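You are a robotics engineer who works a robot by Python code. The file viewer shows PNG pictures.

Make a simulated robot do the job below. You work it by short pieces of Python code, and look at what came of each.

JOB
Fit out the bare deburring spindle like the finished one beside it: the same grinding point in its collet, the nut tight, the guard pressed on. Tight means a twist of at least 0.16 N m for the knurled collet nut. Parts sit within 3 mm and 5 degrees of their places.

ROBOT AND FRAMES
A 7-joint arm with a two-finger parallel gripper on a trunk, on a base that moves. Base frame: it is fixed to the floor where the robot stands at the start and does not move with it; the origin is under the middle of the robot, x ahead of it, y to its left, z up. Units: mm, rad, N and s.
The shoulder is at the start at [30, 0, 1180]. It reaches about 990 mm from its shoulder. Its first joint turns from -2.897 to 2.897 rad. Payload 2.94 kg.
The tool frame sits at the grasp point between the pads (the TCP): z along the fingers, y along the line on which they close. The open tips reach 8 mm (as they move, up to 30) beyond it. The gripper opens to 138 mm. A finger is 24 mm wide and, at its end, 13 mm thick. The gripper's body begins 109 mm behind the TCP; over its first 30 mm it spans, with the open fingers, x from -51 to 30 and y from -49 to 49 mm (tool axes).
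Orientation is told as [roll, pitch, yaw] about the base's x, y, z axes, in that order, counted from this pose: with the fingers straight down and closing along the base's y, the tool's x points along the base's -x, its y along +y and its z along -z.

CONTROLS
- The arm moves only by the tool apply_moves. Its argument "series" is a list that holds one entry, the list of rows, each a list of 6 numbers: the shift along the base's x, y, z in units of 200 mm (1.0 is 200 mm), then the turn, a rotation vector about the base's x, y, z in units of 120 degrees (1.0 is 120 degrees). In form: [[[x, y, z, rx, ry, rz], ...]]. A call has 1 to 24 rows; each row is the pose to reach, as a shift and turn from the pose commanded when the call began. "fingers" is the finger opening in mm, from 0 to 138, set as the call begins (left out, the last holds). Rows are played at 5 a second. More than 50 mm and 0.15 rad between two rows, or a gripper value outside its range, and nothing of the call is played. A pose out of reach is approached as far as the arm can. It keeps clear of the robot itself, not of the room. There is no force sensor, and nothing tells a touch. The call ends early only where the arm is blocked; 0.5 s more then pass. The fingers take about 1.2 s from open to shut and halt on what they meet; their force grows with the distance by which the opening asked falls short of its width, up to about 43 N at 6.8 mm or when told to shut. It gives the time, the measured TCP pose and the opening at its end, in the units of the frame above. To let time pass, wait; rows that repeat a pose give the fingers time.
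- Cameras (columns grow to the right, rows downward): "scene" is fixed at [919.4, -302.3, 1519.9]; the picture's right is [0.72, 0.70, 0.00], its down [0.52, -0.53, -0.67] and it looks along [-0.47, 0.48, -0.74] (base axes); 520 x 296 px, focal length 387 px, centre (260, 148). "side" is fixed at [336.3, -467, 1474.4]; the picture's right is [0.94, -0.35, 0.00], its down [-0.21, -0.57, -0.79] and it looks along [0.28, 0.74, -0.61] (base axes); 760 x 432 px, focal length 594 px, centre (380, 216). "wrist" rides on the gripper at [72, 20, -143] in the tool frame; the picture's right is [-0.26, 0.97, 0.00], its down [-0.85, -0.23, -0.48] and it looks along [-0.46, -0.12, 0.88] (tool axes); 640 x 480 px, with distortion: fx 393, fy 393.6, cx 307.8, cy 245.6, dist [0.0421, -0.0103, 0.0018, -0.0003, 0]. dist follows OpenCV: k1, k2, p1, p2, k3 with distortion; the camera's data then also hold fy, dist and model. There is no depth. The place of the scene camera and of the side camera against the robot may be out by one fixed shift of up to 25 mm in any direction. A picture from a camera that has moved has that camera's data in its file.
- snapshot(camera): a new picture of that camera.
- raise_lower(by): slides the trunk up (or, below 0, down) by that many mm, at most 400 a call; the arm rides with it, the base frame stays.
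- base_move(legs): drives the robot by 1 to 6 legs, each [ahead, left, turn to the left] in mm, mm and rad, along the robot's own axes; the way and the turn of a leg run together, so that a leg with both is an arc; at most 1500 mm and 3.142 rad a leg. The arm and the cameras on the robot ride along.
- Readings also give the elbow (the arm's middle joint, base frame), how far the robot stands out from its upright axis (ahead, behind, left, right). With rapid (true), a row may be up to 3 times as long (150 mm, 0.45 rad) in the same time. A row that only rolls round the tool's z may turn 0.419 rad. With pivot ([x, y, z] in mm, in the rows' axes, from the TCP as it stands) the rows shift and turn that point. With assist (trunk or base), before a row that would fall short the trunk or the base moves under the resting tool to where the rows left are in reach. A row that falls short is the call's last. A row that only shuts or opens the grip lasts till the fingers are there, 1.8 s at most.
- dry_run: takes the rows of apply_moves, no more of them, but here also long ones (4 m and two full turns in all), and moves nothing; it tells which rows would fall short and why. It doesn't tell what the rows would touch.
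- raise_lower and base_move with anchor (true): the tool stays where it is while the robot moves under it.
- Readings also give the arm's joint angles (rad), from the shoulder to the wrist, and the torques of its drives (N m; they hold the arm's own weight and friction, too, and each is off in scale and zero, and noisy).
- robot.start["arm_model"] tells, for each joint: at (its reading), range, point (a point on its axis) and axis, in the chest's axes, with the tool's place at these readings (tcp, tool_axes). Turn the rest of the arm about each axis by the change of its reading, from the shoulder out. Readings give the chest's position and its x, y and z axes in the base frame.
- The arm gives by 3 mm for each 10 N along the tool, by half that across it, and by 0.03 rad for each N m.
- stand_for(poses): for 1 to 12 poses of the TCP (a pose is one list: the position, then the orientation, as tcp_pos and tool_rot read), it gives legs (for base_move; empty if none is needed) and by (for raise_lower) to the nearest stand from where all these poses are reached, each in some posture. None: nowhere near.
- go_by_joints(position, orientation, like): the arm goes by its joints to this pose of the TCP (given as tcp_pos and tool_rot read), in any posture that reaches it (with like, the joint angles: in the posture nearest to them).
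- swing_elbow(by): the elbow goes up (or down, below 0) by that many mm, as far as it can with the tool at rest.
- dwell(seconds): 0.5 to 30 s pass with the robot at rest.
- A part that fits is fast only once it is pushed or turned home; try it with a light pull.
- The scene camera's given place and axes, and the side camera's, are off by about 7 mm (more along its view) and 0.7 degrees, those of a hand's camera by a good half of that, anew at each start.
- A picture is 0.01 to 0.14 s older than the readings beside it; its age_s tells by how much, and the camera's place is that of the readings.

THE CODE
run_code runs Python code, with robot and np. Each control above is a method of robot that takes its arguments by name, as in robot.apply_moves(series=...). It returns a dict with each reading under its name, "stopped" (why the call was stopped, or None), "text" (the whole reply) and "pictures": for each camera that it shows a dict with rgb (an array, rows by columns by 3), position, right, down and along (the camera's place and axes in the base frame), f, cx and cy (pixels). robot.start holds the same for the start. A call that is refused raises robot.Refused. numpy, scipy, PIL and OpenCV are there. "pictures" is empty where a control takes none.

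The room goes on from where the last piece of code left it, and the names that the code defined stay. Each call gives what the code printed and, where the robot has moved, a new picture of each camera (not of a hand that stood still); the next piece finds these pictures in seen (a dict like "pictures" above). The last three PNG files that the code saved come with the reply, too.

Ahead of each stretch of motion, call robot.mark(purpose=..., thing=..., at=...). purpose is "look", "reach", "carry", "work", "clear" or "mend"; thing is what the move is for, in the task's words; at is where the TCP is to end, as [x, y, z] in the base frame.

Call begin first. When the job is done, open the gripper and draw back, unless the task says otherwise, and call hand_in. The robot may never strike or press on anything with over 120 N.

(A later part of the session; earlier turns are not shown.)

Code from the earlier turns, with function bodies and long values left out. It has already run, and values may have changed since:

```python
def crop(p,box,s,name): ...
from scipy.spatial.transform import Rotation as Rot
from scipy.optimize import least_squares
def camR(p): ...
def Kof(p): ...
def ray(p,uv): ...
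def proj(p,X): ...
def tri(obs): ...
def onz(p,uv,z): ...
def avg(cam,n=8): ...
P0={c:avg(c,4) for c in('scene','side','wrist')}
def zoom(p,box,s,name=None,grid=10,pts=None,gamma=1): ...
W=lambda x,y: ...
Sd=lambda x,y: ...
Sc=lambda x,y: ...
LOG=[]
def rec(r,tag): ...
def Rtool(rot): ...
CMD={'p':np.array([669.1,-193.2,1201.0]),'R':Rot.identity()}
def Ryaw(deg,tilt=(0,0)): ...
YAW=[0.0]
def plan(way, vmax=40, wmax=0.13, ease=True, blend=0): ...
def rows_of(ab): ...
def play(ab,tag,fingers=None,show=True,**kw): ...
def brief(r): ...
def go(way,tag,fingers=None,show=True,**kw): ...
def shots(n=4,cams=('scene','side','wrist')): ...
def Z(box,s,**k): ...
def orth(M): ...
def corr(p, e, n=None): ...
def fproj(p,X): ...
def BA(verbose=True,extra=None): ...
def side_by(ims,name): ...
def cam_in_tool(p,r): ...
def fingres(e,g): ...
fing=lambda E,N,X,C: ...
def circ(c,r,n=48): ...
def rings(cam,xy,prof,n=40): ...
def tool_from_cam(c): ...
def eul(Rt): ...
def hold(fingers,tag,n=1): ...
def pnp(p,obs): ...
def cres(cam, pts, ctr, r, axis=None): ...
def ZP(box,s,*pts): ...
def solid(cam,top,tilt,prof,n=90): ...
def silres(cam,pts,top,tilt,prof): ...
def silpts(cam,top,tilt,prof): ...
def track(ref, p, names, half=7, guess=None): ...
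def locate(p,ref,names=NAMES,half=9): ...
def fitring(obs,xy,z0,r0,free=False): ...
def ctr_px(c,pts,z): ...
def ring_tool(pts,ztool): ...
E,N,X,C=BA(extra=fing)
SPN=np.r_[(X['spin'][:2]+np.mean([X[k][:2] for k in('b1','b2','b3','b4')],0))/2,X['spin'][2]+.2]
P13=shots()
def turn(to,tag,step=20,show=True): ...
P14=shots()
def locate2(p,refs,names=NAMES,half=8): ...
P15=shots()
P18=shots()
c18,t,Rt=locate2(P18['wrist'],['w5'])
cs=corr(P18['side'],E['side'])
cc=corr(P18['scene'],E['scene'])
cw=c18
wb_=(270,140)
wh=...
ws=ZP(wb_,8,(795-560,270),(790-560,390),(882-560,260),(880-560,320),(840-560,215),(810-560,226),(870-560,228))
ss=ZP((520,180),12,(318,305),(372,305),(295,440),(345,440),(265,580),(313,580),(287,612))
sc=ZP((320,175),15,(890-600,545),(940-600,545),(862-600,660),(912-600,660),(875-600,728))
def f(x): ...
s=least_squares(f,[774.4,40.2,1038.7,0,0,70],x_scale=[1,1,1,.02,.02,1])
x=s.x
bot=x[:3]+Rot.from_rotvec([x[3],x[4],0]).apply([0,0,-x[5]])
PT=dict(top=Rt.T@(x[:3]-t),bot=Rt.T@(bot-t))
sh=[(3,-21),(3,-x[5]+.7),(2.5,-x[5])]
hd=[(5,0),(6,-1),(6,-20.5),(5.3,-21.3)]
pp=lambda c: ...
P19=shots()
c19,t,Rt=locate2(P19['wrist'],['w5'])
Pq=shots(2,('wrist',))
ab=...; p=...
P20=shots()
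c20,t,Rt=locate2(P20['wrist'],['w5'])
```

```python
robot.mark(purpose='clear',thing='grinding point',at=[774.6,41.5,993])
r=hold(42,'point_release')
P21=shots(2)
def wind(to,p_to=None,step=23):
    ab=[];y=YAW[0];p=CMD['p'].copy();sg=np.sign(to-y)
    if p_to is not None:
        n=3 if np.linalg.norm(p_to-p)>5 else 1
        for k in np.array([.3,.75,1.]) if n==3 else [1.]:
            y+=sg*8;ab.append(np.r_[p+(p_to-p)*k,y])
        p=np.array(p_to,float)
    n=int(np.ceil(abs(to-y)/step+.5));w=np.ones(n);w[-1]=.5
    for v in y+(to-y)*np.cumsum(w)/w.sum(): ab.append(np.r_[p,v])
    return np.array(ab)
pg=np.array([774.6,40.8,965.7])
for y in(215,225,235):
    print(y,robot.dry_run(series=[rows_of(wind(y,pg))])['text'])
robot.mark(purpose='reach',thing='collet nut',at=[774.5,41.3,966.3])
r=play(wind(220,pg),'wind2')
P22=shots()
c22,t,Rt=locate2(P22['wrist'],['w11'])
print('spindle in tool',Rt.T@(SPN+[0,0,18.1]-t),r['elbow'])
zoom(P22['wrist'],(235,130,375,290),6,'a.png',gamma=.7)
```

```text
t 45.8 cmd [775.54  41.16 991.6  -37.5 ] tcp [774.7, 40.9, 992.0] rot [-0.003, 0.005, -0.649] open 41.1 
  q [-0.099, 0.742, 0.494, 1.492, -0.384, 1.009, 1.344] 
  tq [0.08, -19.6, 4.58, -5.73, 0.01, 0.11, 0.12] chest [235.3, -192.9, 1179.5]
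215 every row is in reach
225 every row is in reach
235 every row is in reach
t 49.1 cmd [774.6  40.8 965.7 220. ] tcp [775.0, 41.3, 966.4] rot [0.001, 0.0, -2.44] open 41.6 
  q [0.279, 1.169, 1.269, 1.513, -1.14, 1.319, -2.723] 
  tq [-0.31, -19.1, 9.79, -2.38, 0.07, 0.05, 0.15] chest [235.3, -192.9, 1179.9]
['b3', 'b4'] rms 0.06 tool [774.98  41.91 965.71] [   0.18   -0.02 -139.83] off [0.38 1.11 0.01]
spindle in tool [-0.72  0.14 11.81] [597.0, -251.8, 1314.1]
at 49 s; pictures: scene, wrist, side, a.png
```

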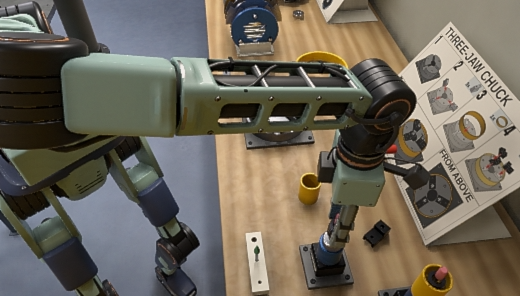

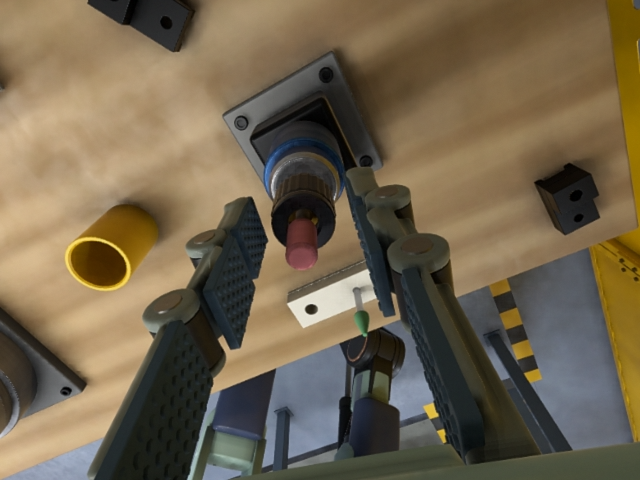

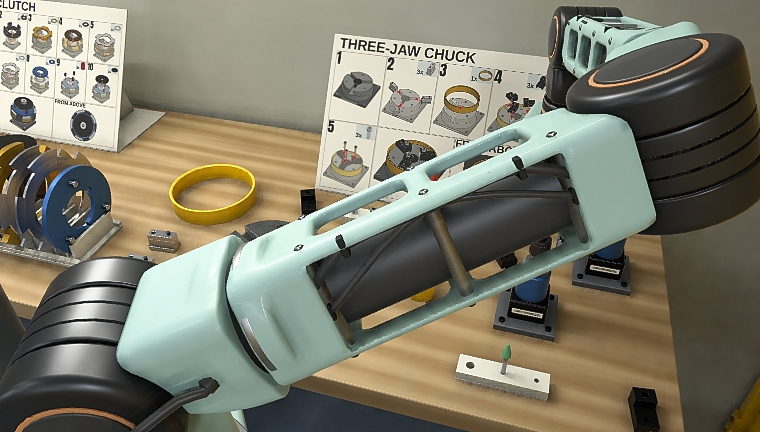

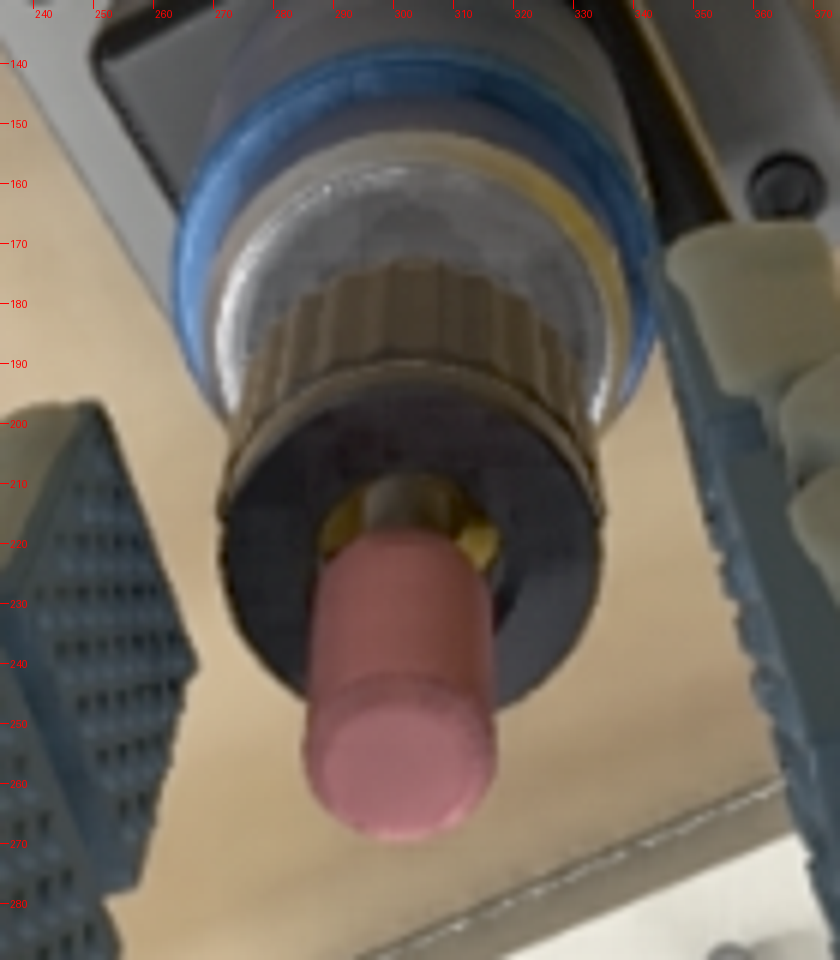

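```python
robot.mark(purpose='work',thing='collet nut',at=[774.5,41.3,964.5])
q=np.r_[774.25,40.5,965.5,220]
r=play(np.array([q,q,q]),'nut_grip2',fingers=24)
P23=shots(2)
c23,t,Rt=locate2(P23['wrist'],['w11']);z0=t[2]
def stroke(to,dz,step=22):
    y=YAW[0]-7;p=CMD['p']+[0,0,dz];ab=[np.r_[p,y]]
    n=int(np.ceil(abs(to-y)/step+.5));w=np.ones(n);w[-1]=.5
    for v in y+(to-y)*np.cumsum(w)/w.sum(): ab.append(np.r_[p,v])
    return np.array(ab)
ab=stroke(-140,-1.3);print(robot.dry_run(series=[rows_of(ab)])['text'])
r=play(ab,'nut_turn2')
P24=shots()
c24,t,Rt=locate2(P24['wrist'],['w11']);print('sank',z0-t[2])
side_by([zoom(q['wrist'],(255,130,355,280),6,gamma=.6) for q in(P23,P24)],'a.png')
side_by([zoom(q['side'],(515,210,565,285),12,gamma=.6) for q in(P21,P24)],'b.png')
```

```text
t 50.2 cmd [774.25  40.5  965.5  220.  ] tcp [774.7, 41.1, 966.4] rot [0.003, 0.004, -2.44] open 28.8 
  q [0.283, 1.166, 1.269, 1.522, -1.141, 1.312, -2.719] 
  tq [-0.58, -17.77, 9.69, -1.38, 0.62, 0.64, 0.15] chest [235.6, -192.9, 1179.9]
['b2', 'b3', 'b4'] rms 0.07 tool [774.69  41.85 966.02] [   0.24    0.22 -139.83] off [0.44 1.35 0.52]
every row is in reach
t 54.2 cmd [ 774.25   40.5   964.2  -140.  ] tcp [776.1, 40.3, 965.0] rot [0.0, 0.009, -2.446] open 28.8 
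  q [-0.408, 0.716, 0.026, 1.527, -0.019, 0.89, 2.89] 
  tq [-0.37, -19.54, 1.55, -4.62, 0.04, 0.92, 0.13] chest [236.3, -192.6, 1180.0]
['b2', 'b3', 'b4'] rms 0.21 tool [774.75  41.32 965.05] [  -0.1     0.49 -140.19] off [0.5  0.82 0.85]
sank 0.9641055322018701
at 54 s; pictures: scene, wrist, side, a.png, b.png
```

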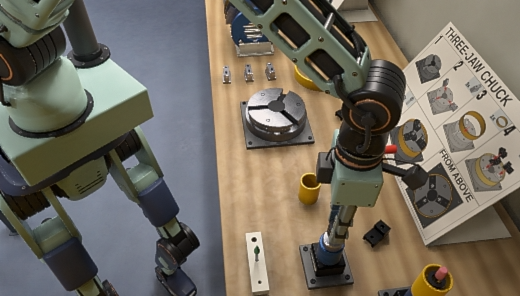

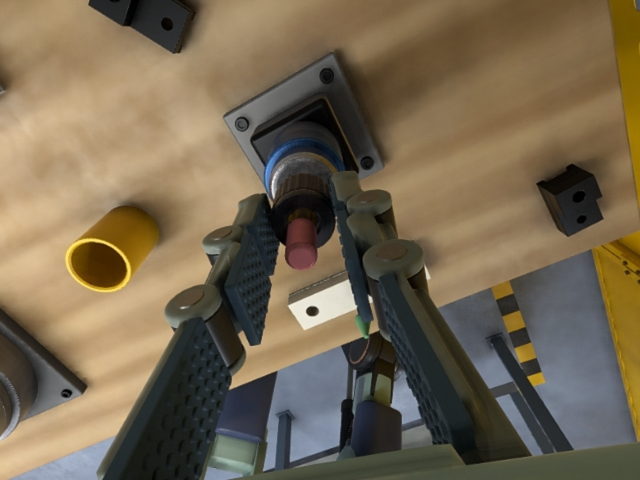

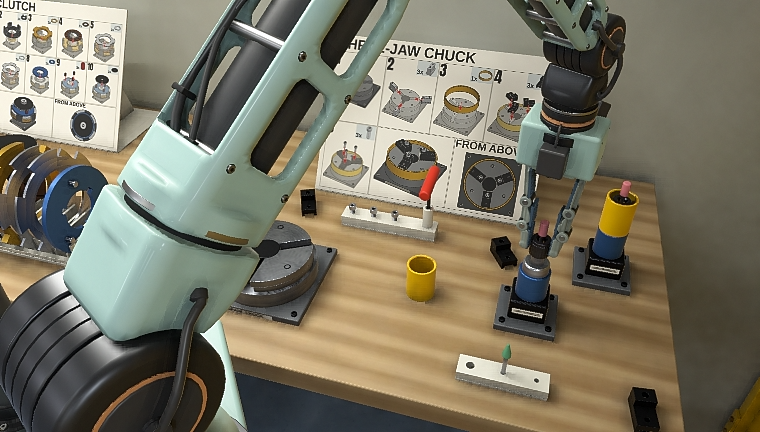

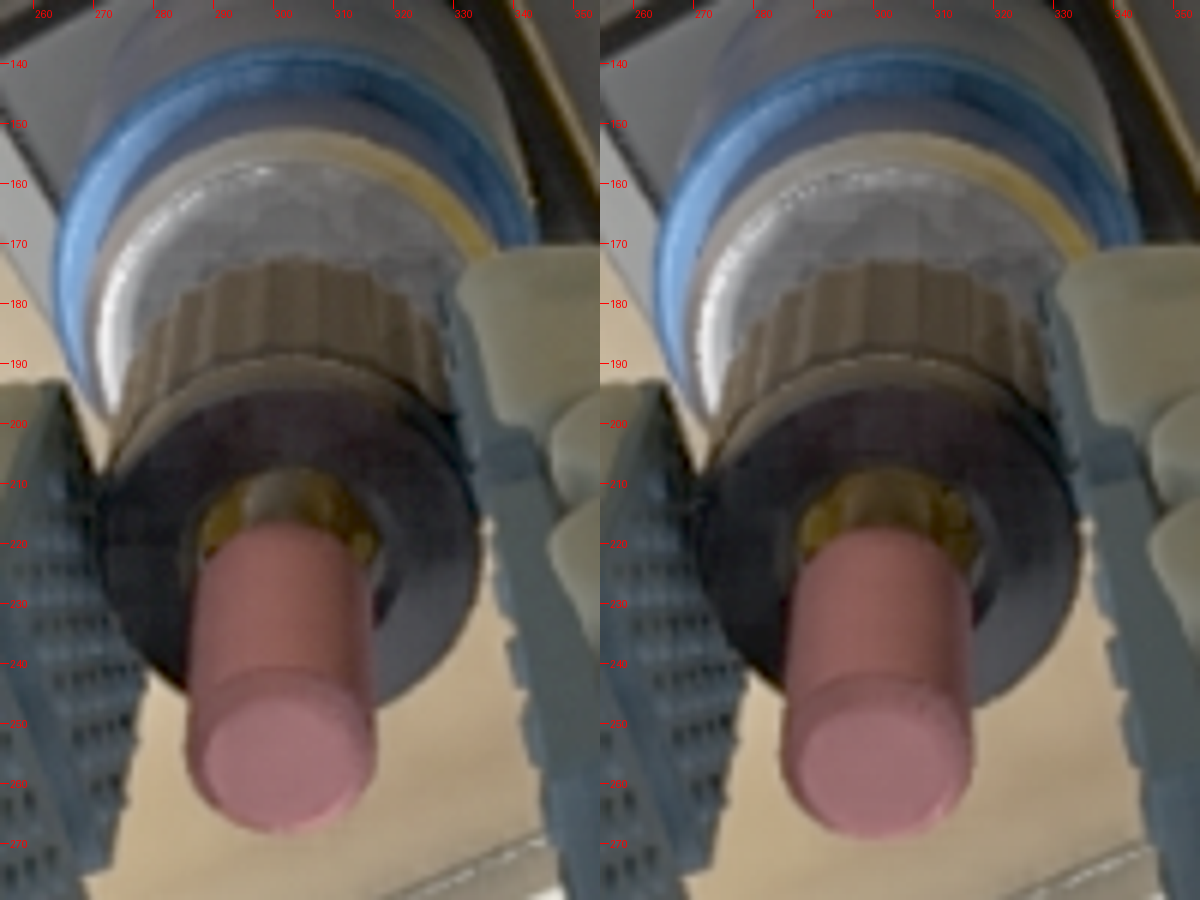

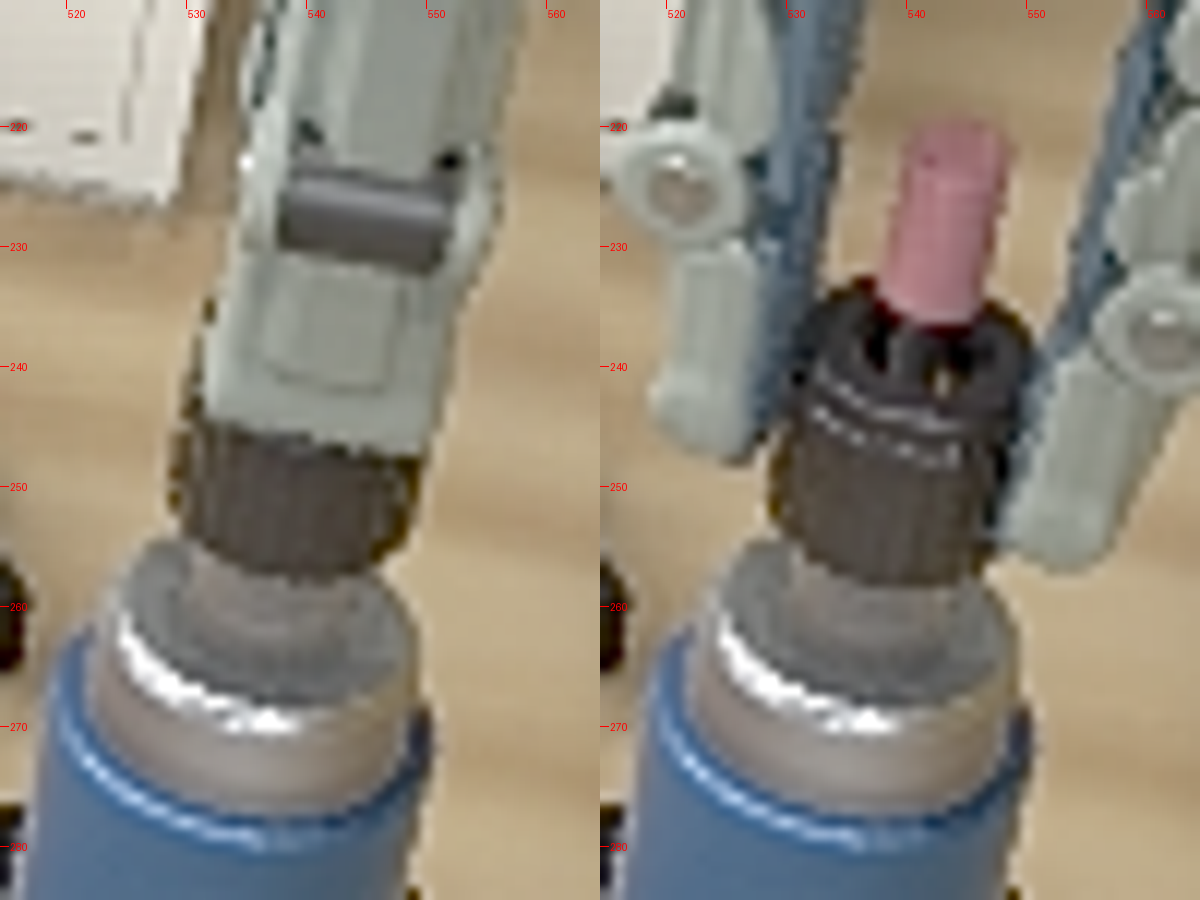

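```python
robot.mark(purpose='work',thing='collet nut',at=[774.5,41.3,963.5])
r=hold(40,'nut_open2')
r=play(wind(220,np.array([774.35,40.5,964.4])),'wind3')
r=hold(24,'nut_grip3')
P25=shots(2)
c25,t,Rt=locate2(P25['wrist'],['w11']);z0=t[2]
def lag(r): return np.radians(((np.degrees(r['tool_rot'][2])-YAW[0])+180)%360-180)
r=play(stroke(0,-1.2),'nut_turn3');print('lag',lag(r))
while r['joint torques'][6]<.27 and YAW[0]>-139:
    r=turn(YAW[0]-35,'nut_turn3',step=18);print('lag',lag(r))
P26=shots()
c26,t,Rt=locate2(P26['wrist'],['w11','w5']);print('sank',z0-t[2])
side_by([zoom(q['wrist'],(255,130,355,280),6,gamma=.6) for q in(P25,P26)],'a.png')
side_by([zoom(q['side'],(515,210,565,285),12,gamma=.6) for q in(P24,P26)],'b.png')
```

```text
t 54.8 cmd [ 774.25   40.5   964.2  -140.  ] tcp [774.2, 40.7, 963.9] rot [0.0, 0.001, -2.442] open 40.0 
  q [-0.408, 0.721, 0.026, 1.52, -0.023, 0.902, 2.889] 
  tq [0.06, -20.33, 2.03, -5.76, -0.11, 0.16, 0.08] chest [236.2, -193.0, 1180.1]
t 58.7 cmd [774.35  40.5  964.4  220.  ] tcp [772.3, 41.1, 967.3] rot [-0.002, 0.0, -2.437] open 40.0 
  q [0.276, 1.145, 1.244, 1.518, -1.11, 1.297, -2.735] 
  tq [-0.23, -18.15, 9.29, -2.59, -0.02, 0.05, 0.16] chest [236.1, -193.0, 1180.1]
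t 59.4 cmd [774.35  40.5  964.4  220.  ] tcp [773.4, 40.4, 965.6] rot [0.0, 0.0, -2.437] open 28.7 
  q [0.276, 1.145, 1.243, 1.52, -1.112, 1.295, -2.733] 
  tq [-1.69, -18.38, 10.1, -1.93, 0.48, -0.05, 0.19] chest [236.4, -193.1, 1180.1]
['b2', 'b3', 'b4'] rms 0.06 tool [773.89  41.36 964.85] [   0.17   -0.02 -139.68] off [-0.46  0.86  0.45]
t 62.2 cmd [774.35  40.5  963.2    0.  ] tcp [774.2, 40.3, 964.4] rot [0.005, 0.0, -0.001] open 28.7 
  q [-0.047, 0.801, 0.571, 1.518, -0.487, 0.965, 0.763] 
  tq [-0.7, -18.58, 5.23, -4.16, 0.42, 0.94, 0.17] chest [235.7, -193.1, 1178.4]
lag -0.001000000000000017
t 63.1 cmd [774.35  40.5  963.2  -35.  ] tcp [774.1, 40.0, 964.3] rot [0.004, 0.0, -0.612] open 28.7 
  q [-0.127, 0.77, 0.445, 1.52, -0.379, 0.935, 1.302] 
  tq [-0.06, -19.16, 4.61, -4.17, 0.29, 0.8, 0.14] chest [235.6, -193.0, 1178.6]
lag -0.001134761801984574
t 64.0 cmd [774.35  40.5  963.2  -70.  ] tcp [775.0, 39.0, 963.6] rot [0.005, 0.002, -1.22] open 28.7 
  q [-0.213, 0.742, 0.314, 1.527, -0.265, 0.909, 1.834] 
  tq [-0.82, -18.75, 3.63, -4.71, 0.33, 1.1, 0.18] chest [235.8, -193.1, 1178.2]
lag 0.0017304763960309195
t 64.9 cmd [ 774.35   40.5   963.2  -105.  ] tcp [774.8, 39.2, 963.5] rot [0.001, -0.003, -1.83] open 28.7 
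  q [-0.325, 0.73, 0.154, 1.518, -0.134, 0.904, 2.354] 
  tq [-0.52, -19.26, 2.78, -5.92, 0.14, 0.27, 0.18] chest [235.4, -193.2, 1178.2]
lag 0.002595714594045883
t 65.8 cmd [ 774.35   40.5   963.2  -140.  ] tcp [773.8, 41.2, 962.2] rot [0.002, 0.0, -2.44] open 28.7 
  q [-0.428, 0.723, 0.003, 1.518, -0.009, 0.899, 2.88] 
  tq [-1.3, -19.73, 2.82, -5.63, 0.62, 0.64, 0.1] chest [235.5, -193.2, 1178.0]
lag 0.003460952792061343
['r1', 'r2', 'b2', 'b3', 'b4'] rms 0.06 tool [773.96  41.28 963.31] [   0.28   -0.1  -139.81] off [-0.39  0.78  0.11]
sank 1.5424312097670736
at 66 s; pictures: scene, wrist, side, a.png, b.png
```

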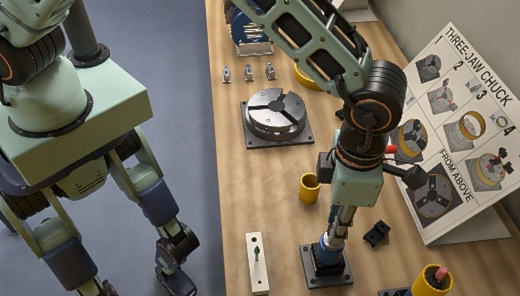

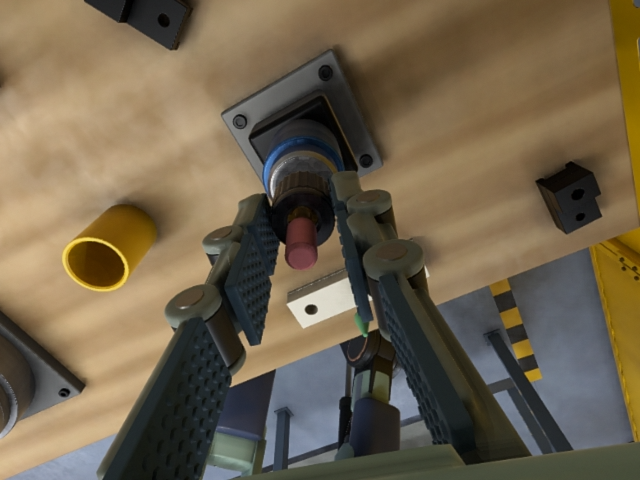

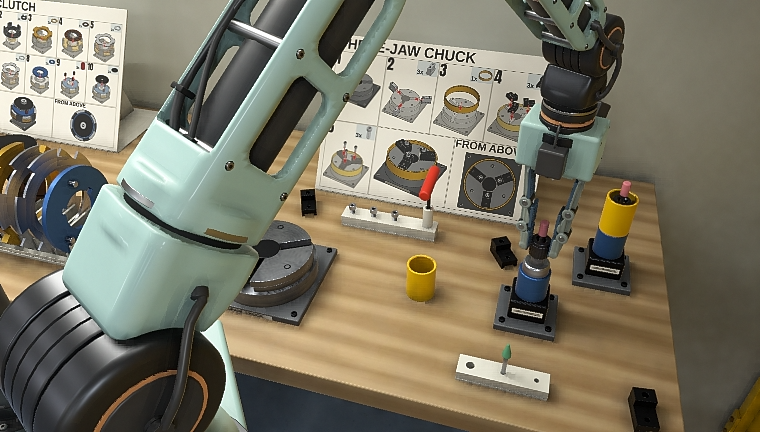

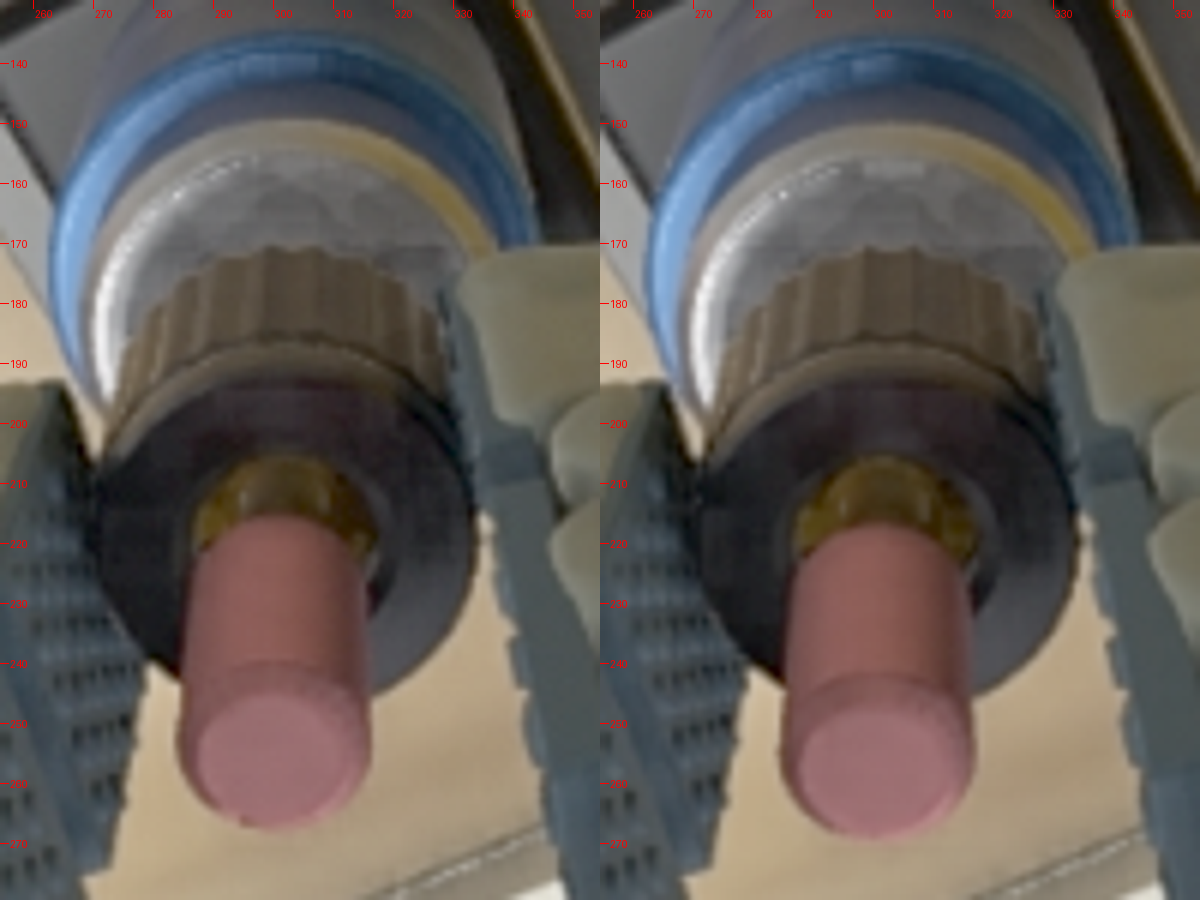

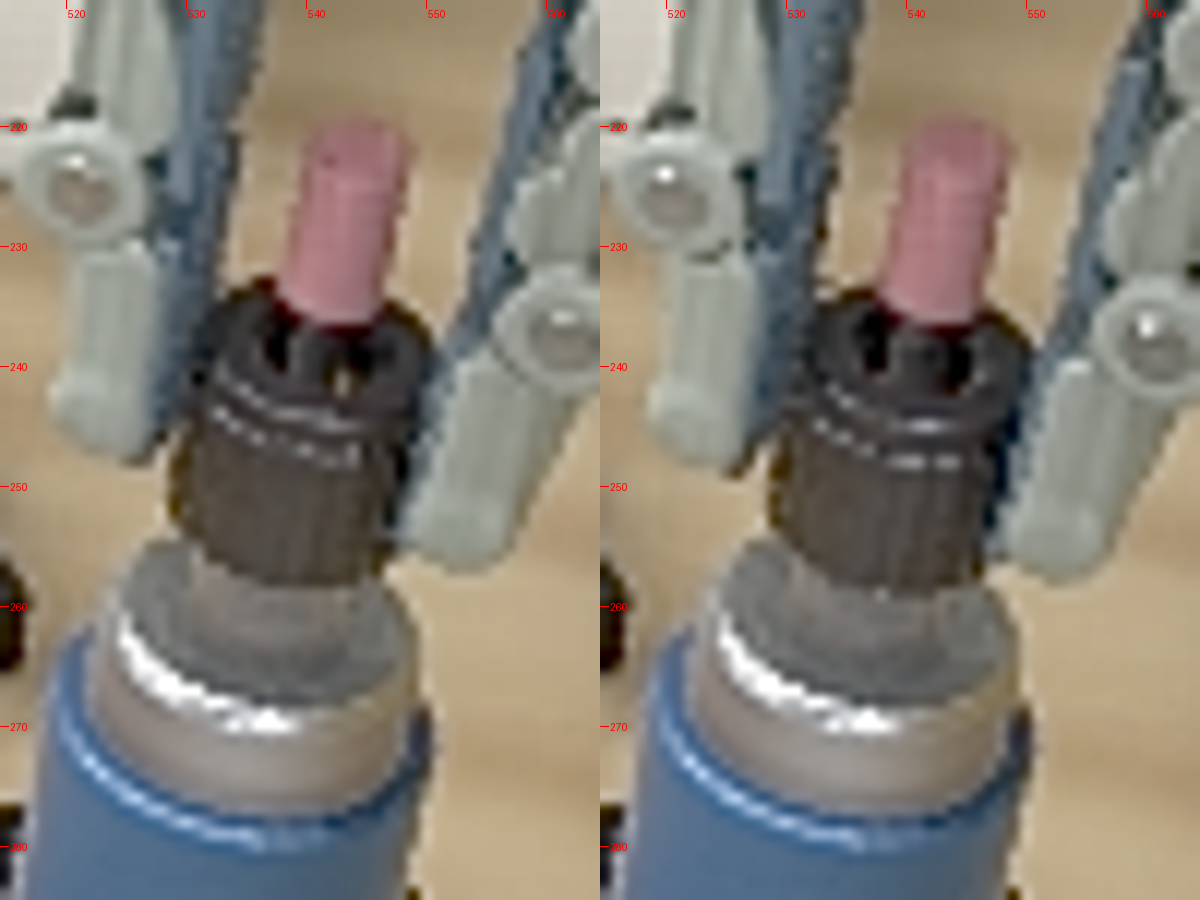

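```python
robot.mark(purpose='work',thing='collet nut',at=[774.5,41.3,963])
r=hold(40,'nut_open3',1);base7=[r['joint torques'][6]]
r=play(wind(160,np.array([774.55,40.6,963.2])),'wind4');base7.append(r['joint torques'][6])
r=hold(24,'nut_grip4');base7.append(r['joint torques'][6])
P27=shots(2)
print('zero',np.mean([l[1]['joint torques'][6] for l in LOG]),np.std([l[1]['joint torques'][6] for l in LOG]))
while abs(r['joint torques'][6]-.14)<.12 and YAW[0]>-125:
    r=turn(YAW[0]-22,'nut_turn4',step=22,show=False);print(YAW[0],'tq7',r['joint torques'][6],'lag',round(lag(r),4),'open',r['opening'],r['stopped'])
    if r['stopped']: break
brief(r)
P28=shots()
side_by([zoom(q['wrist'],(255,130,355,280),6,gamma=.6) for q in(P27,P28)],'a.png')
```

```text
t 66.7 cmd [ 774.35   40.5   963.2  -140.  ] tcp [773.4, 41.5, 962.1] rot [0.002, 0.0, -2.44] open 40.0 
  q [-0.428, 0.723, 0.003, 1.52, -0.007, 0.899, 2.88] 
  tq [0.24, -19.37, 1.64, -6.24, -0.02, 0.16, 0.07] chest [235.4, -193.2, 1178.1]
t 70.2 cmd [774.55  40.6  963.2  160.  ] tcp [773.3, 40.9, 962.4] rot [0.001, 0.001, 2.802] open 40.0 
  q [0.223, 1.038, 1.089, 1.522, -0.969, 1.189, -1.754] 
  tq [0.24, -19.24, 8.59, -3.68, -0.01, 0.07, 0.16] chest [235.4, -193.0, 1178.2]
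t 70.9 cmd [774.55  40.6  963.2  160.  ] tcp [773.7, 41.6, 962.2] rot [-0.001, -0.001, 2.797] open 28.8 
  q [0.223, 1.038, 1.087, 1.522, -0.967, 1.185, -1.749] 
  tq [1.65, -18.73, 7.63, -3.39, -0.24, 0.91, 0.08] chest [235.5, -192.8, 1178.1]
zero 0.13853658536585364 0.03446886015010637
138.0 tq7 0.14 lag 0.0074 open 28.8 None
116.0 tq7 0.18 lag 0.0044 open 28.8 None
94.0 tq7 0.2 lag 0.0024 open 28.8 None
72.0 tq7 0.15 lag 0.0024 open 28.8 None
50.0 tq7 0.14 lag 0.0013 open 28.8 None
28.0 tq7 0.19 lag 0.0023 open 28.8 None
6.0 tq7 0.14 lag 0.0063 open 28.8 None
-16.0 tq7 0.15 lag -0.0017 open 28.8 None
-38.0 tq7 0.16 lag -0.0008 open 28.8 None
-60.0 tq7 0.15 lag 0.0012 open 28.8 None
-82.0 tq7 0.17 lag 0.0002 open 28.8 None
-104.0 tq7 0.16 lag 0.0031 open 28.8 None
-126.0 tq7 0.08 lag 0.0061 open 28.8 None
t 81.1 cmd [ 774.55   40.6   963.2  -126.  ] tcp [773.0, 40.0, 963.1] rot [0.003, 0.0, -2.193] open 28.8 
  q [-0.393, 0.721, 0.052, 1.525, -0.047, 0.892, 2.656] 
  tq [-0.35, -20.97, 2.5, -6.91, 0.1, 0.14, 0.08] chest [235.2, -193.7, 1179.2]
at 81 s; pictures: scene, wrist, side, a.png
```

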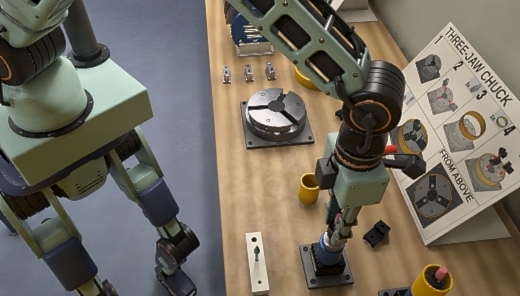

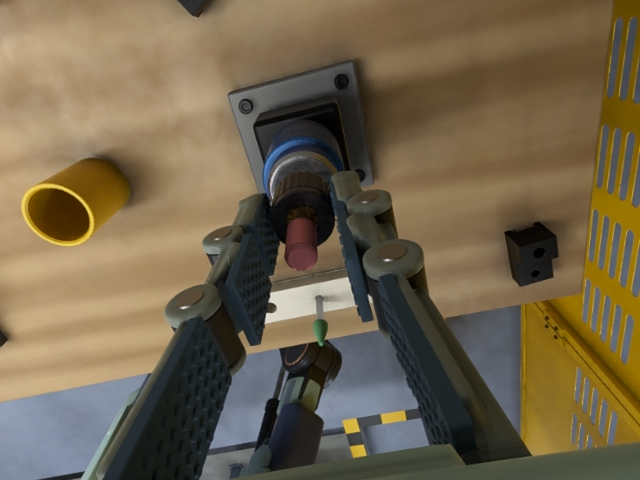

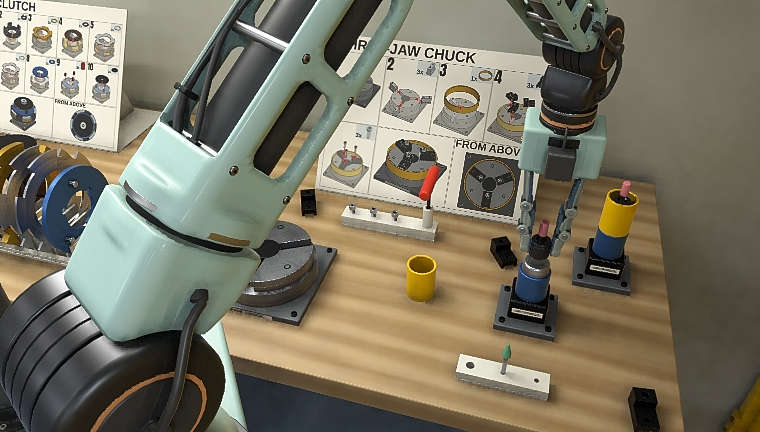

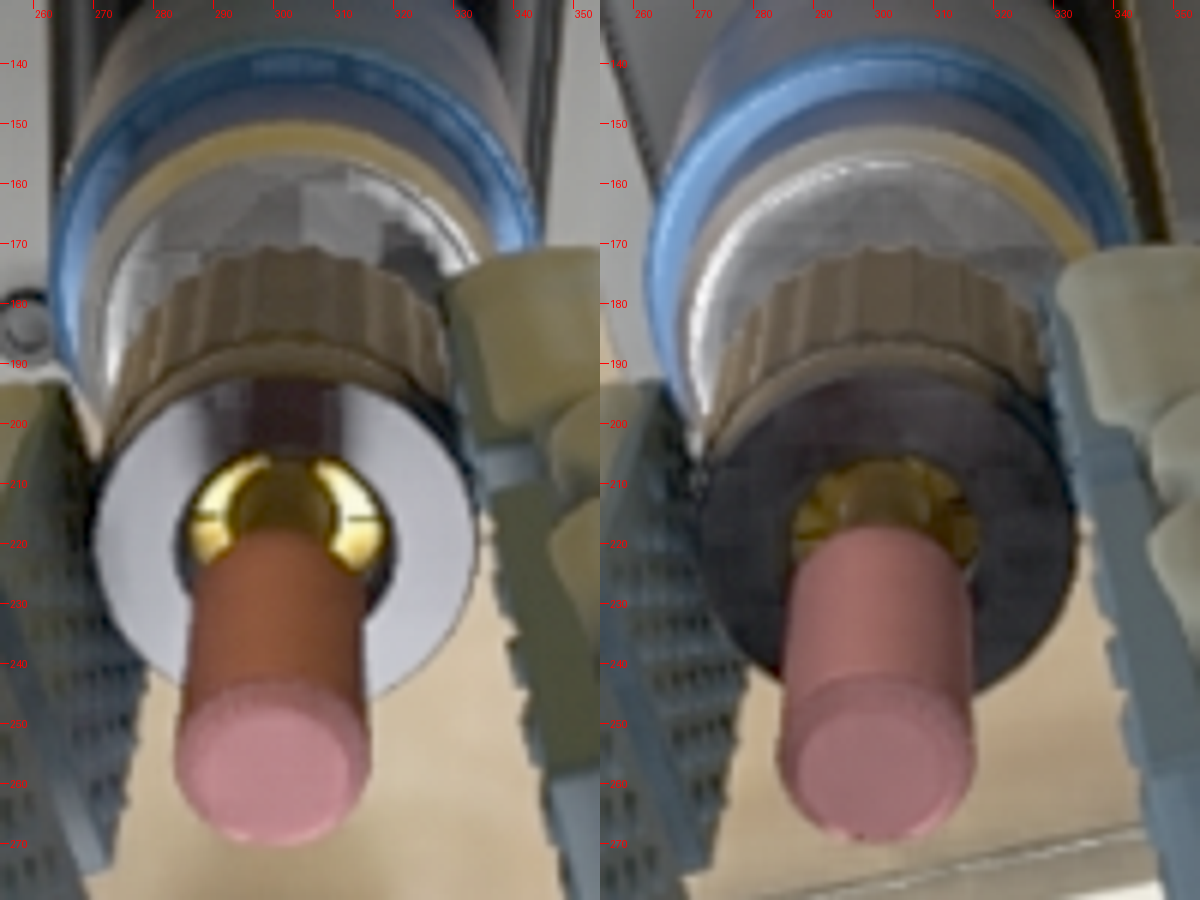

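```python
for nm,q in(('15',P15),('23',P23),('24',P24),('25',P25),('26',P26),('27',P27),('28',P28)):
    print(nm,q['r']['cmd'],end=' ')
    c_,t,Rt=locate2(q['wrist'],['w11','w5','w2'],half=8)
side_by([zoom(q['side'],(522,215,557,275),9,gamma=.6) for q in(P15,P24,P26,P28)],'a.png')
# the finished nut against a model at several heights
FIN=np.mean([X['f2'],X['f3']],0)[:2]
c21,t,Rt=locate2(P21['wrist'],['w5'])
ims=[zoom(P21['wrist'],(535,280,615,350),7,gamma=.5,pts=rings(c21,FIN,[(13.6,SPN[2]+h-1.3),(8,SPN[2]+h)],60)) for h in(13,15)]
side_by(ims,'b.png')
ims=[zoom(P0['side'],(602,178,642,222),14,gamma=.5,pts=rings(C['side'],FIN,[(13.6,SPN[2]+h-1.3),(8,SPN[2]+h)],40)) for h in(13,15)]
side_by(ims,'c.png')
```

```text
15 [ 774.41   40.74  963.9  -120.  ] ['b4', 'b3'] rms 0.06 tool [774.15  40.98 966.34] [   0.1     0.2  -120.04] off [-0.4   0.38  3.14]
23 [774.25  40.5  965.5  220.  ] ['r2', 'b2', 'r1', 'b4', 'b3'] rms 0.08 tool [774.63  41.75 965.75] [   0.24    0.25 -139.76] off [0.08 1.15 2.55]
24 [ 774.25   40.5   964.2  -140.  ] ['r2', 'b2', 'r1', 'b4', 'b3'] rms 0.2 tool [774.72  41.09 964.73] [  -0.1     0.52 -139.97] off [0.17 0.49 1.53]
25 [774.35  40.5  964.4  220.  ] ['r2', 'r1', 'b4', 'b2', 'b3'] rms 0.08 tool [773.89  41.3  964.78] [   0.18   -0.01 -139.62] off [-0.66  0.7   1.58]
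26 [ 774.35   40.5   963.2  -140.  ] ['r1', 'r2', 'b2', 'b3', 'b4'] rms 0.06 tool [773.96  41.28 963.31] [   0.28   -0.1  -139.81] off [-0.59  0.68  0.11]
27 [774.55  40.6  963.2  160.  ] ['r1', 'r2', 'r3', 'r4', 'b4', 'b2', 'c2'] rms 0.21 tool [774.13  41.6  963.36] [ -0.    -0.01 160.16] off [-0.42  1.    0.16]
28 [ 774.55   40.6   963.2  -126.  ] ['b4', 'b3'] rms 0.09 tool [774.19  40.87 962.8 ] [   0.18    0.09 -125.61] off [-0.36  0.27 -0.4 ]
['r1', 'r2', 'r4', 'b1', 'b3', 'f1', 'f3'] rms 0.07 tool [774.74  41.7  992.08] [ -0.05   0.34 -37.23] off [ 0.19  1.1  28.88]
at 81 s; pictures: a.png, b.png, c.png
```

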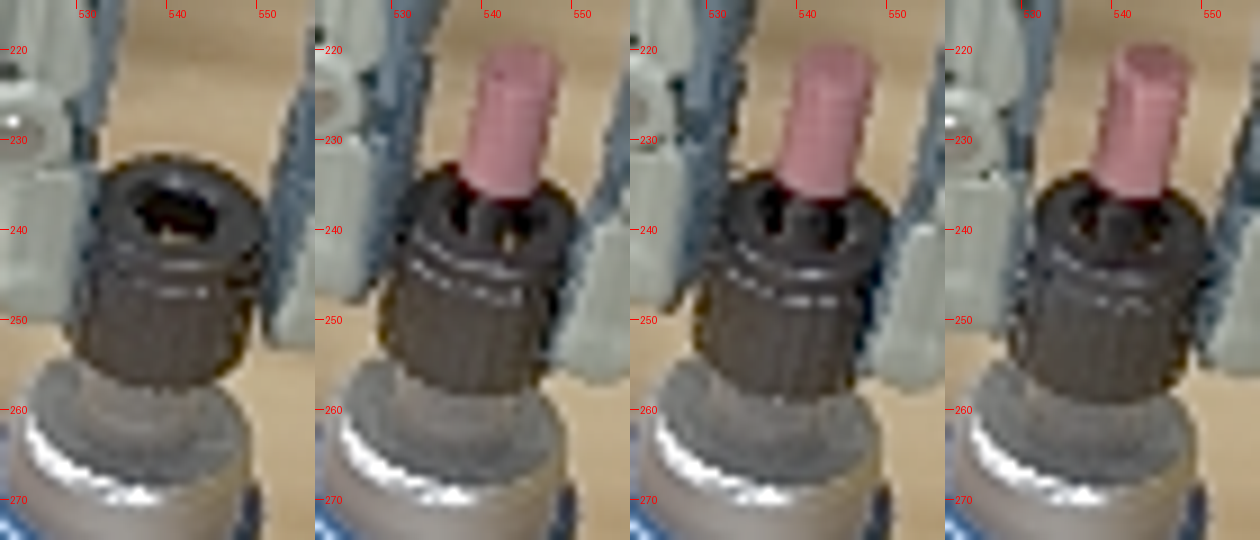

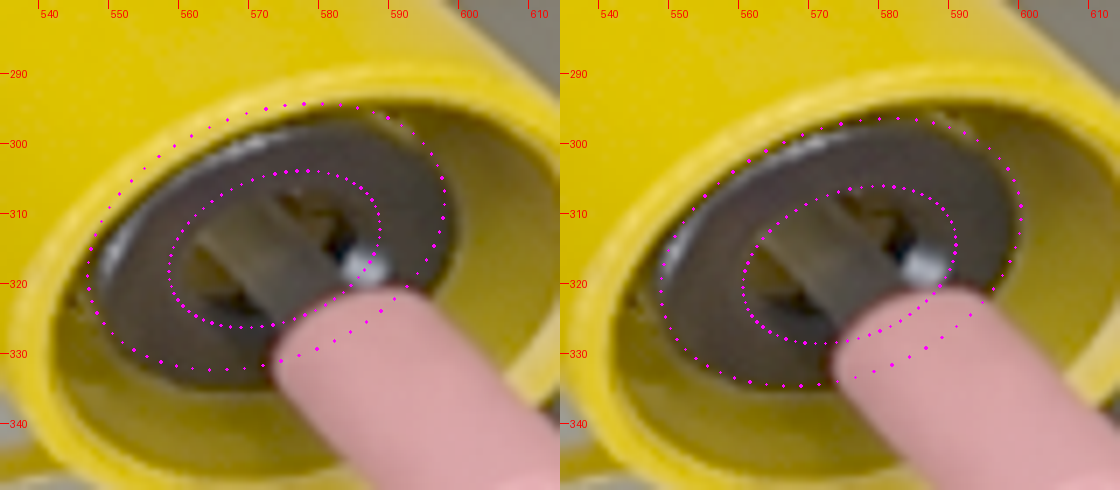

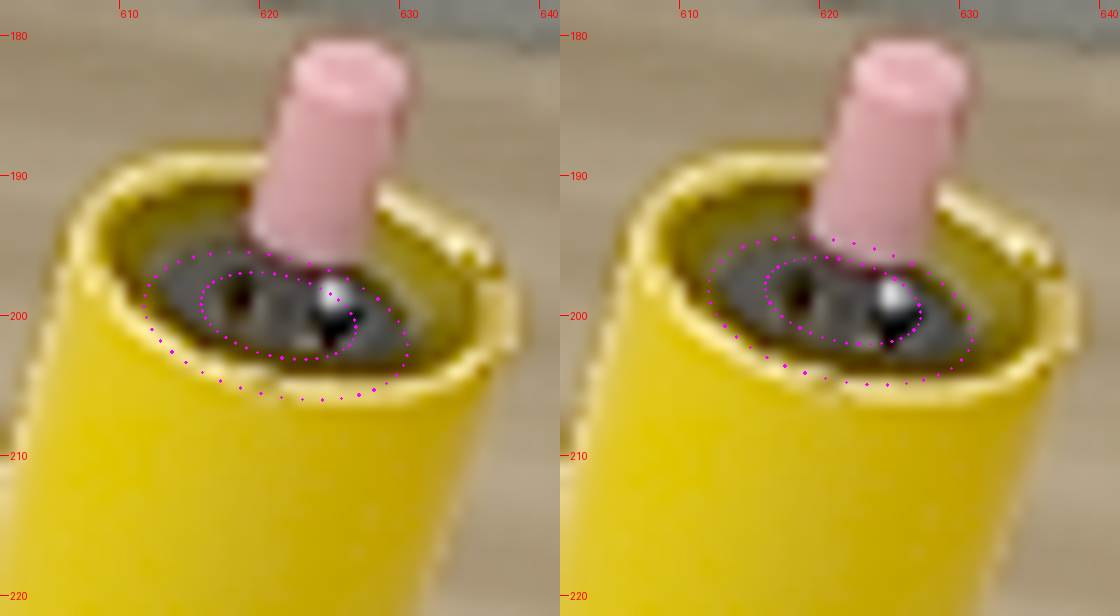

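```python
from scipy.ndimage import map_coordinates,gaussian_filter1d
def ringprofile(c,p,r,zs_,span=35,xy=None):
    # mean brightness along the camera-facing arc of a ring of radius r, for each height
    xy=SPN[:2] if xy is None else xy
    a0=np.arctan2(*(c['position'][:2]-xy)[::-1]);an=a0+np.radians(np.linspace(-span,span,41))
    g=p['rgb'].astype(float).mean(2);out=[]
    for z in zs_:
        u=fproj(c,np.c_[xy[0]+r*np.cos(an),xy[1]+r*np.sin(an),np.full(41,z)]);out.append(map_coordinates(g,[u[:,1],u[:,0]],order=3).mean())
    return np.array(out)
import io,contextlib
zz=np.arange(6,20,.05);z2=np.arange(-32,-22,.05)
for nm,q,ang in(('13',P13,0),('14',P14,160),('15',P15,315),('18',P18,315),('21',P21,315),('22',P22,315),('23',P23,315),('24',P24,675),('25',P25,675),('26',P26,1035),('27',P27,1035),('28',P28,1321)):
    with contextlib.redirect_stdout(io.StringIO()): c_,t,Rt=locate2(q['wrist'],['w11','w5','w2'],half=8)
    pr=ringprofile(c_,q['wrist'],14,SPN[2]+zz);d2=gaussian_filter1d(pr,10,order=2)
    m=(zz>8)&(zz<17.5-ang/360*1.2)
    zk=zz[m][np.argmax(d2[m])]
    pr=ringprofile(c_,q['wrist'],19,SPN[2]+z2);d1=gaussian_filter1d(pr,12,order=1);m=(z2>-30.5)&(z2<-25.5)
    print(nm,ang,'knurl line',round(zk,2),'collar',round(z2[m][np.argmax(d1[m])],2))
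```

```text
13 0 knurl line 13.55 collar -27.45
14 160 knurl line 13.15 collar -25.55
15 315 knurl line 12.55 collar -27.35
18 315 knurl line 13.45 collar -25.55
21 315 knurl line 12.75 collar -26.0
22 315 knurl line 12.65 collar -27.45
23 315 knurl line 12.8 collar -27.4
24 675 knurl line 11.95 collar -27.3
25 675 knurl line 11.4 collar -27.6
26 1035 knurl line 10.2 collar -27.75
27 1035 knurl line 9.85 collar -28.15
28 1321 knurl line 9.4 collar -27.9
at 81 s; pictures: none, as the robot has not moved
```

```python
robot.mark(purpose='work',thing='collet nut',at=[774.5,41.3,963])
r=hold(40,'nut_open4',1,);
r=play(wind(160,np.array([774.7,40.5,962.6])),'wind5')
r=hold(24,'nut_grip5')
P29=shots(2)
first=True
while abs(r['joint torques'][6]-.14)<.12 and YAW[0]>-125:
    r=turn(YAW[0]-(68 if first else 31),'nut_turn5',step=22,show=False);first=False
    print(YAW[0],'tq7',r['joint torques'][6],'lag',round(lag(r),4),'open',r['opening'],r['stopped'])
    if r['stopped']: break
brief(r)
P30=shots()
side_by([zoom(q['wrist'],(255,130,355,280),6,gamma=.6) for q in(P29,P30)],'a.png')
```

```text
t 82.7 cmd [ 774.55   40.6   963.2  -126.  ] tcp [772.5, 38.4, 962.3] rot [0.003, 0.0, -2.193] open 39.9 
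  q [-0.393, 0.721, 0.052, 1.527, -0.045, 0.892, 2.656] 
  tq [-0.27, -19.31, 1.72, -5.84, -0.03, 0.07, 0.14] chest [235.0, -193.7, 1179.2]
t 85.9 cmd [774.7  40.5 962.6 160. ] tcp [774.3, 39.9, 962.7] rot [0.001, 0.0, 2.799] open 39.9 
  q [0.216, 1.037, 1.077, 1.515, -0.96, 1.183, -1.759] 
  tq [-0.58, -18.69, 8.86, -3.83, -0.08, 0.23, 0.13] chest [235.1, -193.9, 1179.3]
t 86.6 cmd [774.7  40.5 962.6 160. ] tcp [773.7, 40.1, 963.8] rot [0.001, 0.0, 2.793] open 28.8 
  q [0.216, 1.033, 1.077, 1.517, -0.958, 1.183, -1.754] 
  tq [-0.32, -19.05, 8.19, -3.61, -0.05, 0.18, 0.13] chest [235.0, -193.7, 1179.3]
92.0 tq7 0.17 lag -0.0007 open 28.8 None
61.0 tq7 0.26 lag 0.0063 open 28.8 None
t 88.9 cmd [774.7  40.5 962.6  61. ] tcp [774.1, 40.2, 963.5] rot [0.004, 0.004, 1.071] open 28.8 
  q [0.072, 0.881, 0.782, 1.51, -0.681, 1.044, -0.187] 
  tq [-0.07, -18.36, 6.21, -4.53, 0.14, 0.46, 0.26] chest [235.1, -193.6, 1179.5]
at 89 s; pictures: scene, wrist, side, a.png
```

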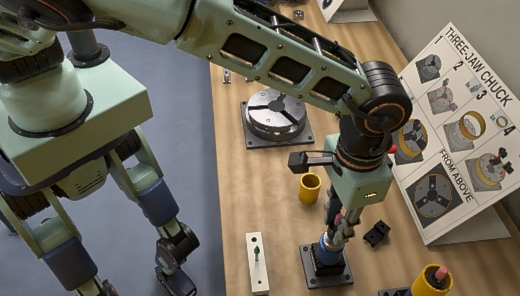

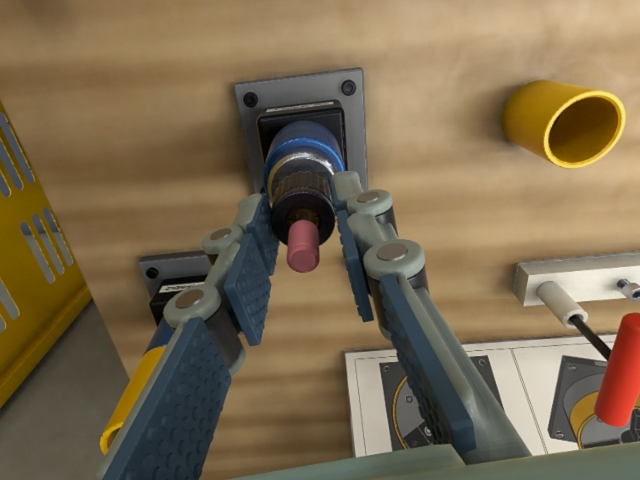

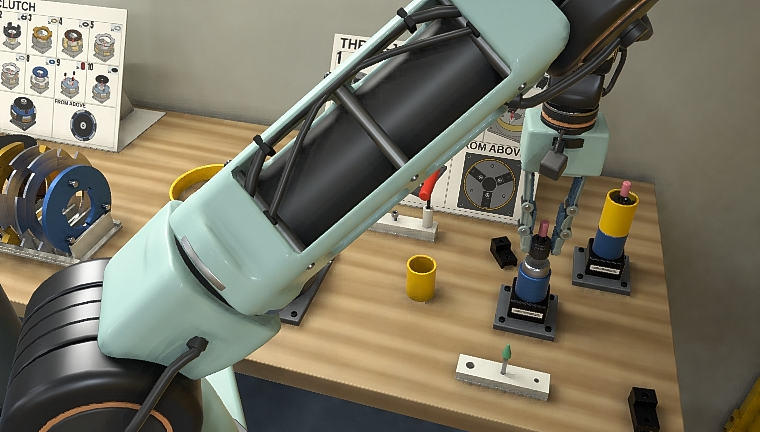

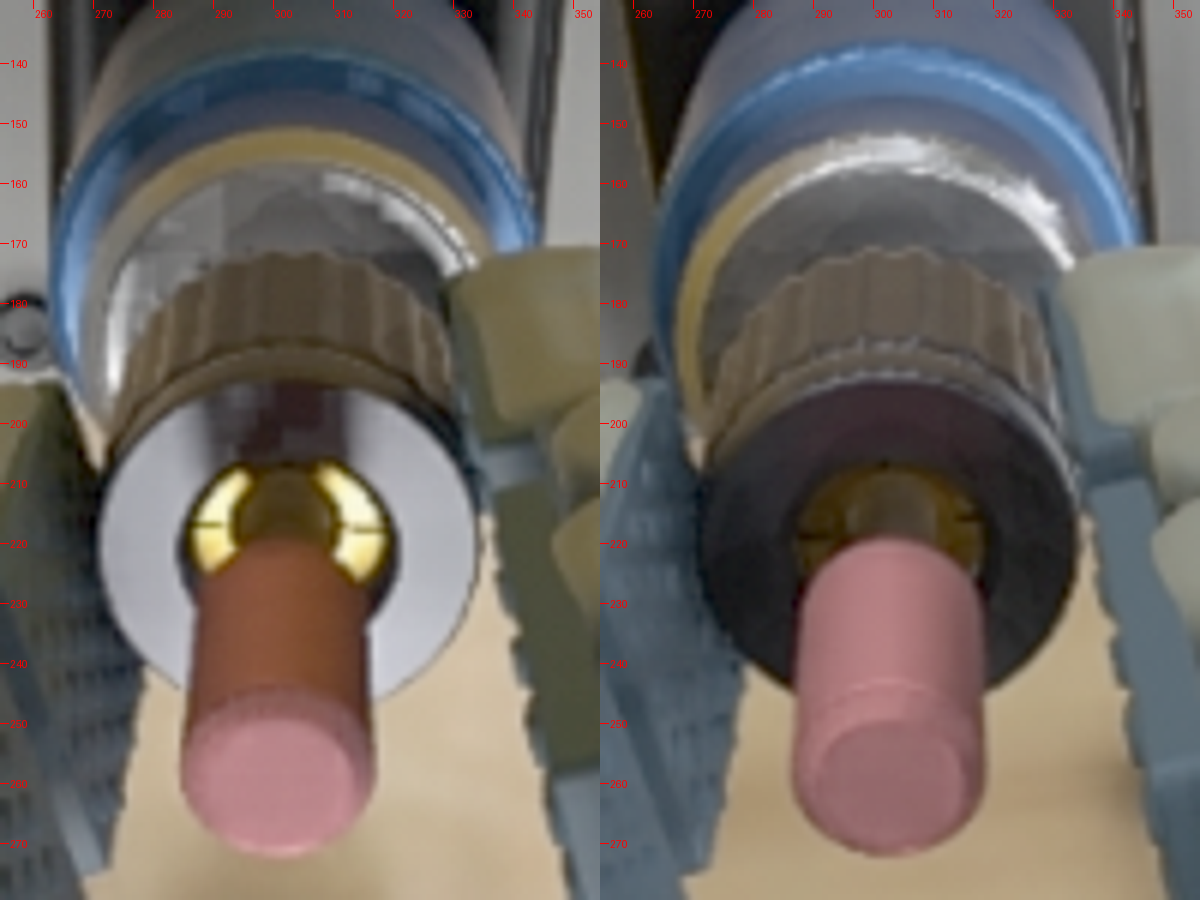

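```python
def tq(n=4):
    v=[robot.dwell(seconds=.5) for i in range(n)]
    a=[x['joint torques'][6] for x in v];print(a,'twist',round(np.mean(a)-.135,3),'lag',[round(lag(x),4) for x in v]);return np.mean(a)-.135
robot.mark(purpose='work',thing='collet nut',at=[774.5,41.3,963])
r=turn(YAW[0]-12,'nut_tight');print(lag(r))
P31=shots(4,('wrist',))
tq(3)
P32=shots(4,('wrist',))
side_by([zoom(q['wrist'],(268,162,338,202),8,gamma=.6) for q in(P29,P30)],'a.png')
side_by([zoom(q['wrist'],(268,162,338,202),8,gamma=.6) for q in(P31,P32)],'b.png')
```

```text
t 89.6 cmd [774.7  40.5 962.6  49. ] tcp [773.9, 39.9, 963.4] rot [0.002, 0.002, 0.862] open 28.8 
  q [0.047, 0.86, 0.735, 1.511, -0.637, 1.025, -0.003] 
  tq [-0.42, -19.57, 5.99, -4.99, 0.08, 0.09, 0.26] chest [235.0, -193.8, 1179.5]
0.00678866652277869
[0.22, 0.21, 0.19] twist 0.072 lag [np.float64(0.0068), np.float64(0.0058), np.float64(0.0058)]
at 91 s; pictures: scene, wrist, side, a.png, b.png
```

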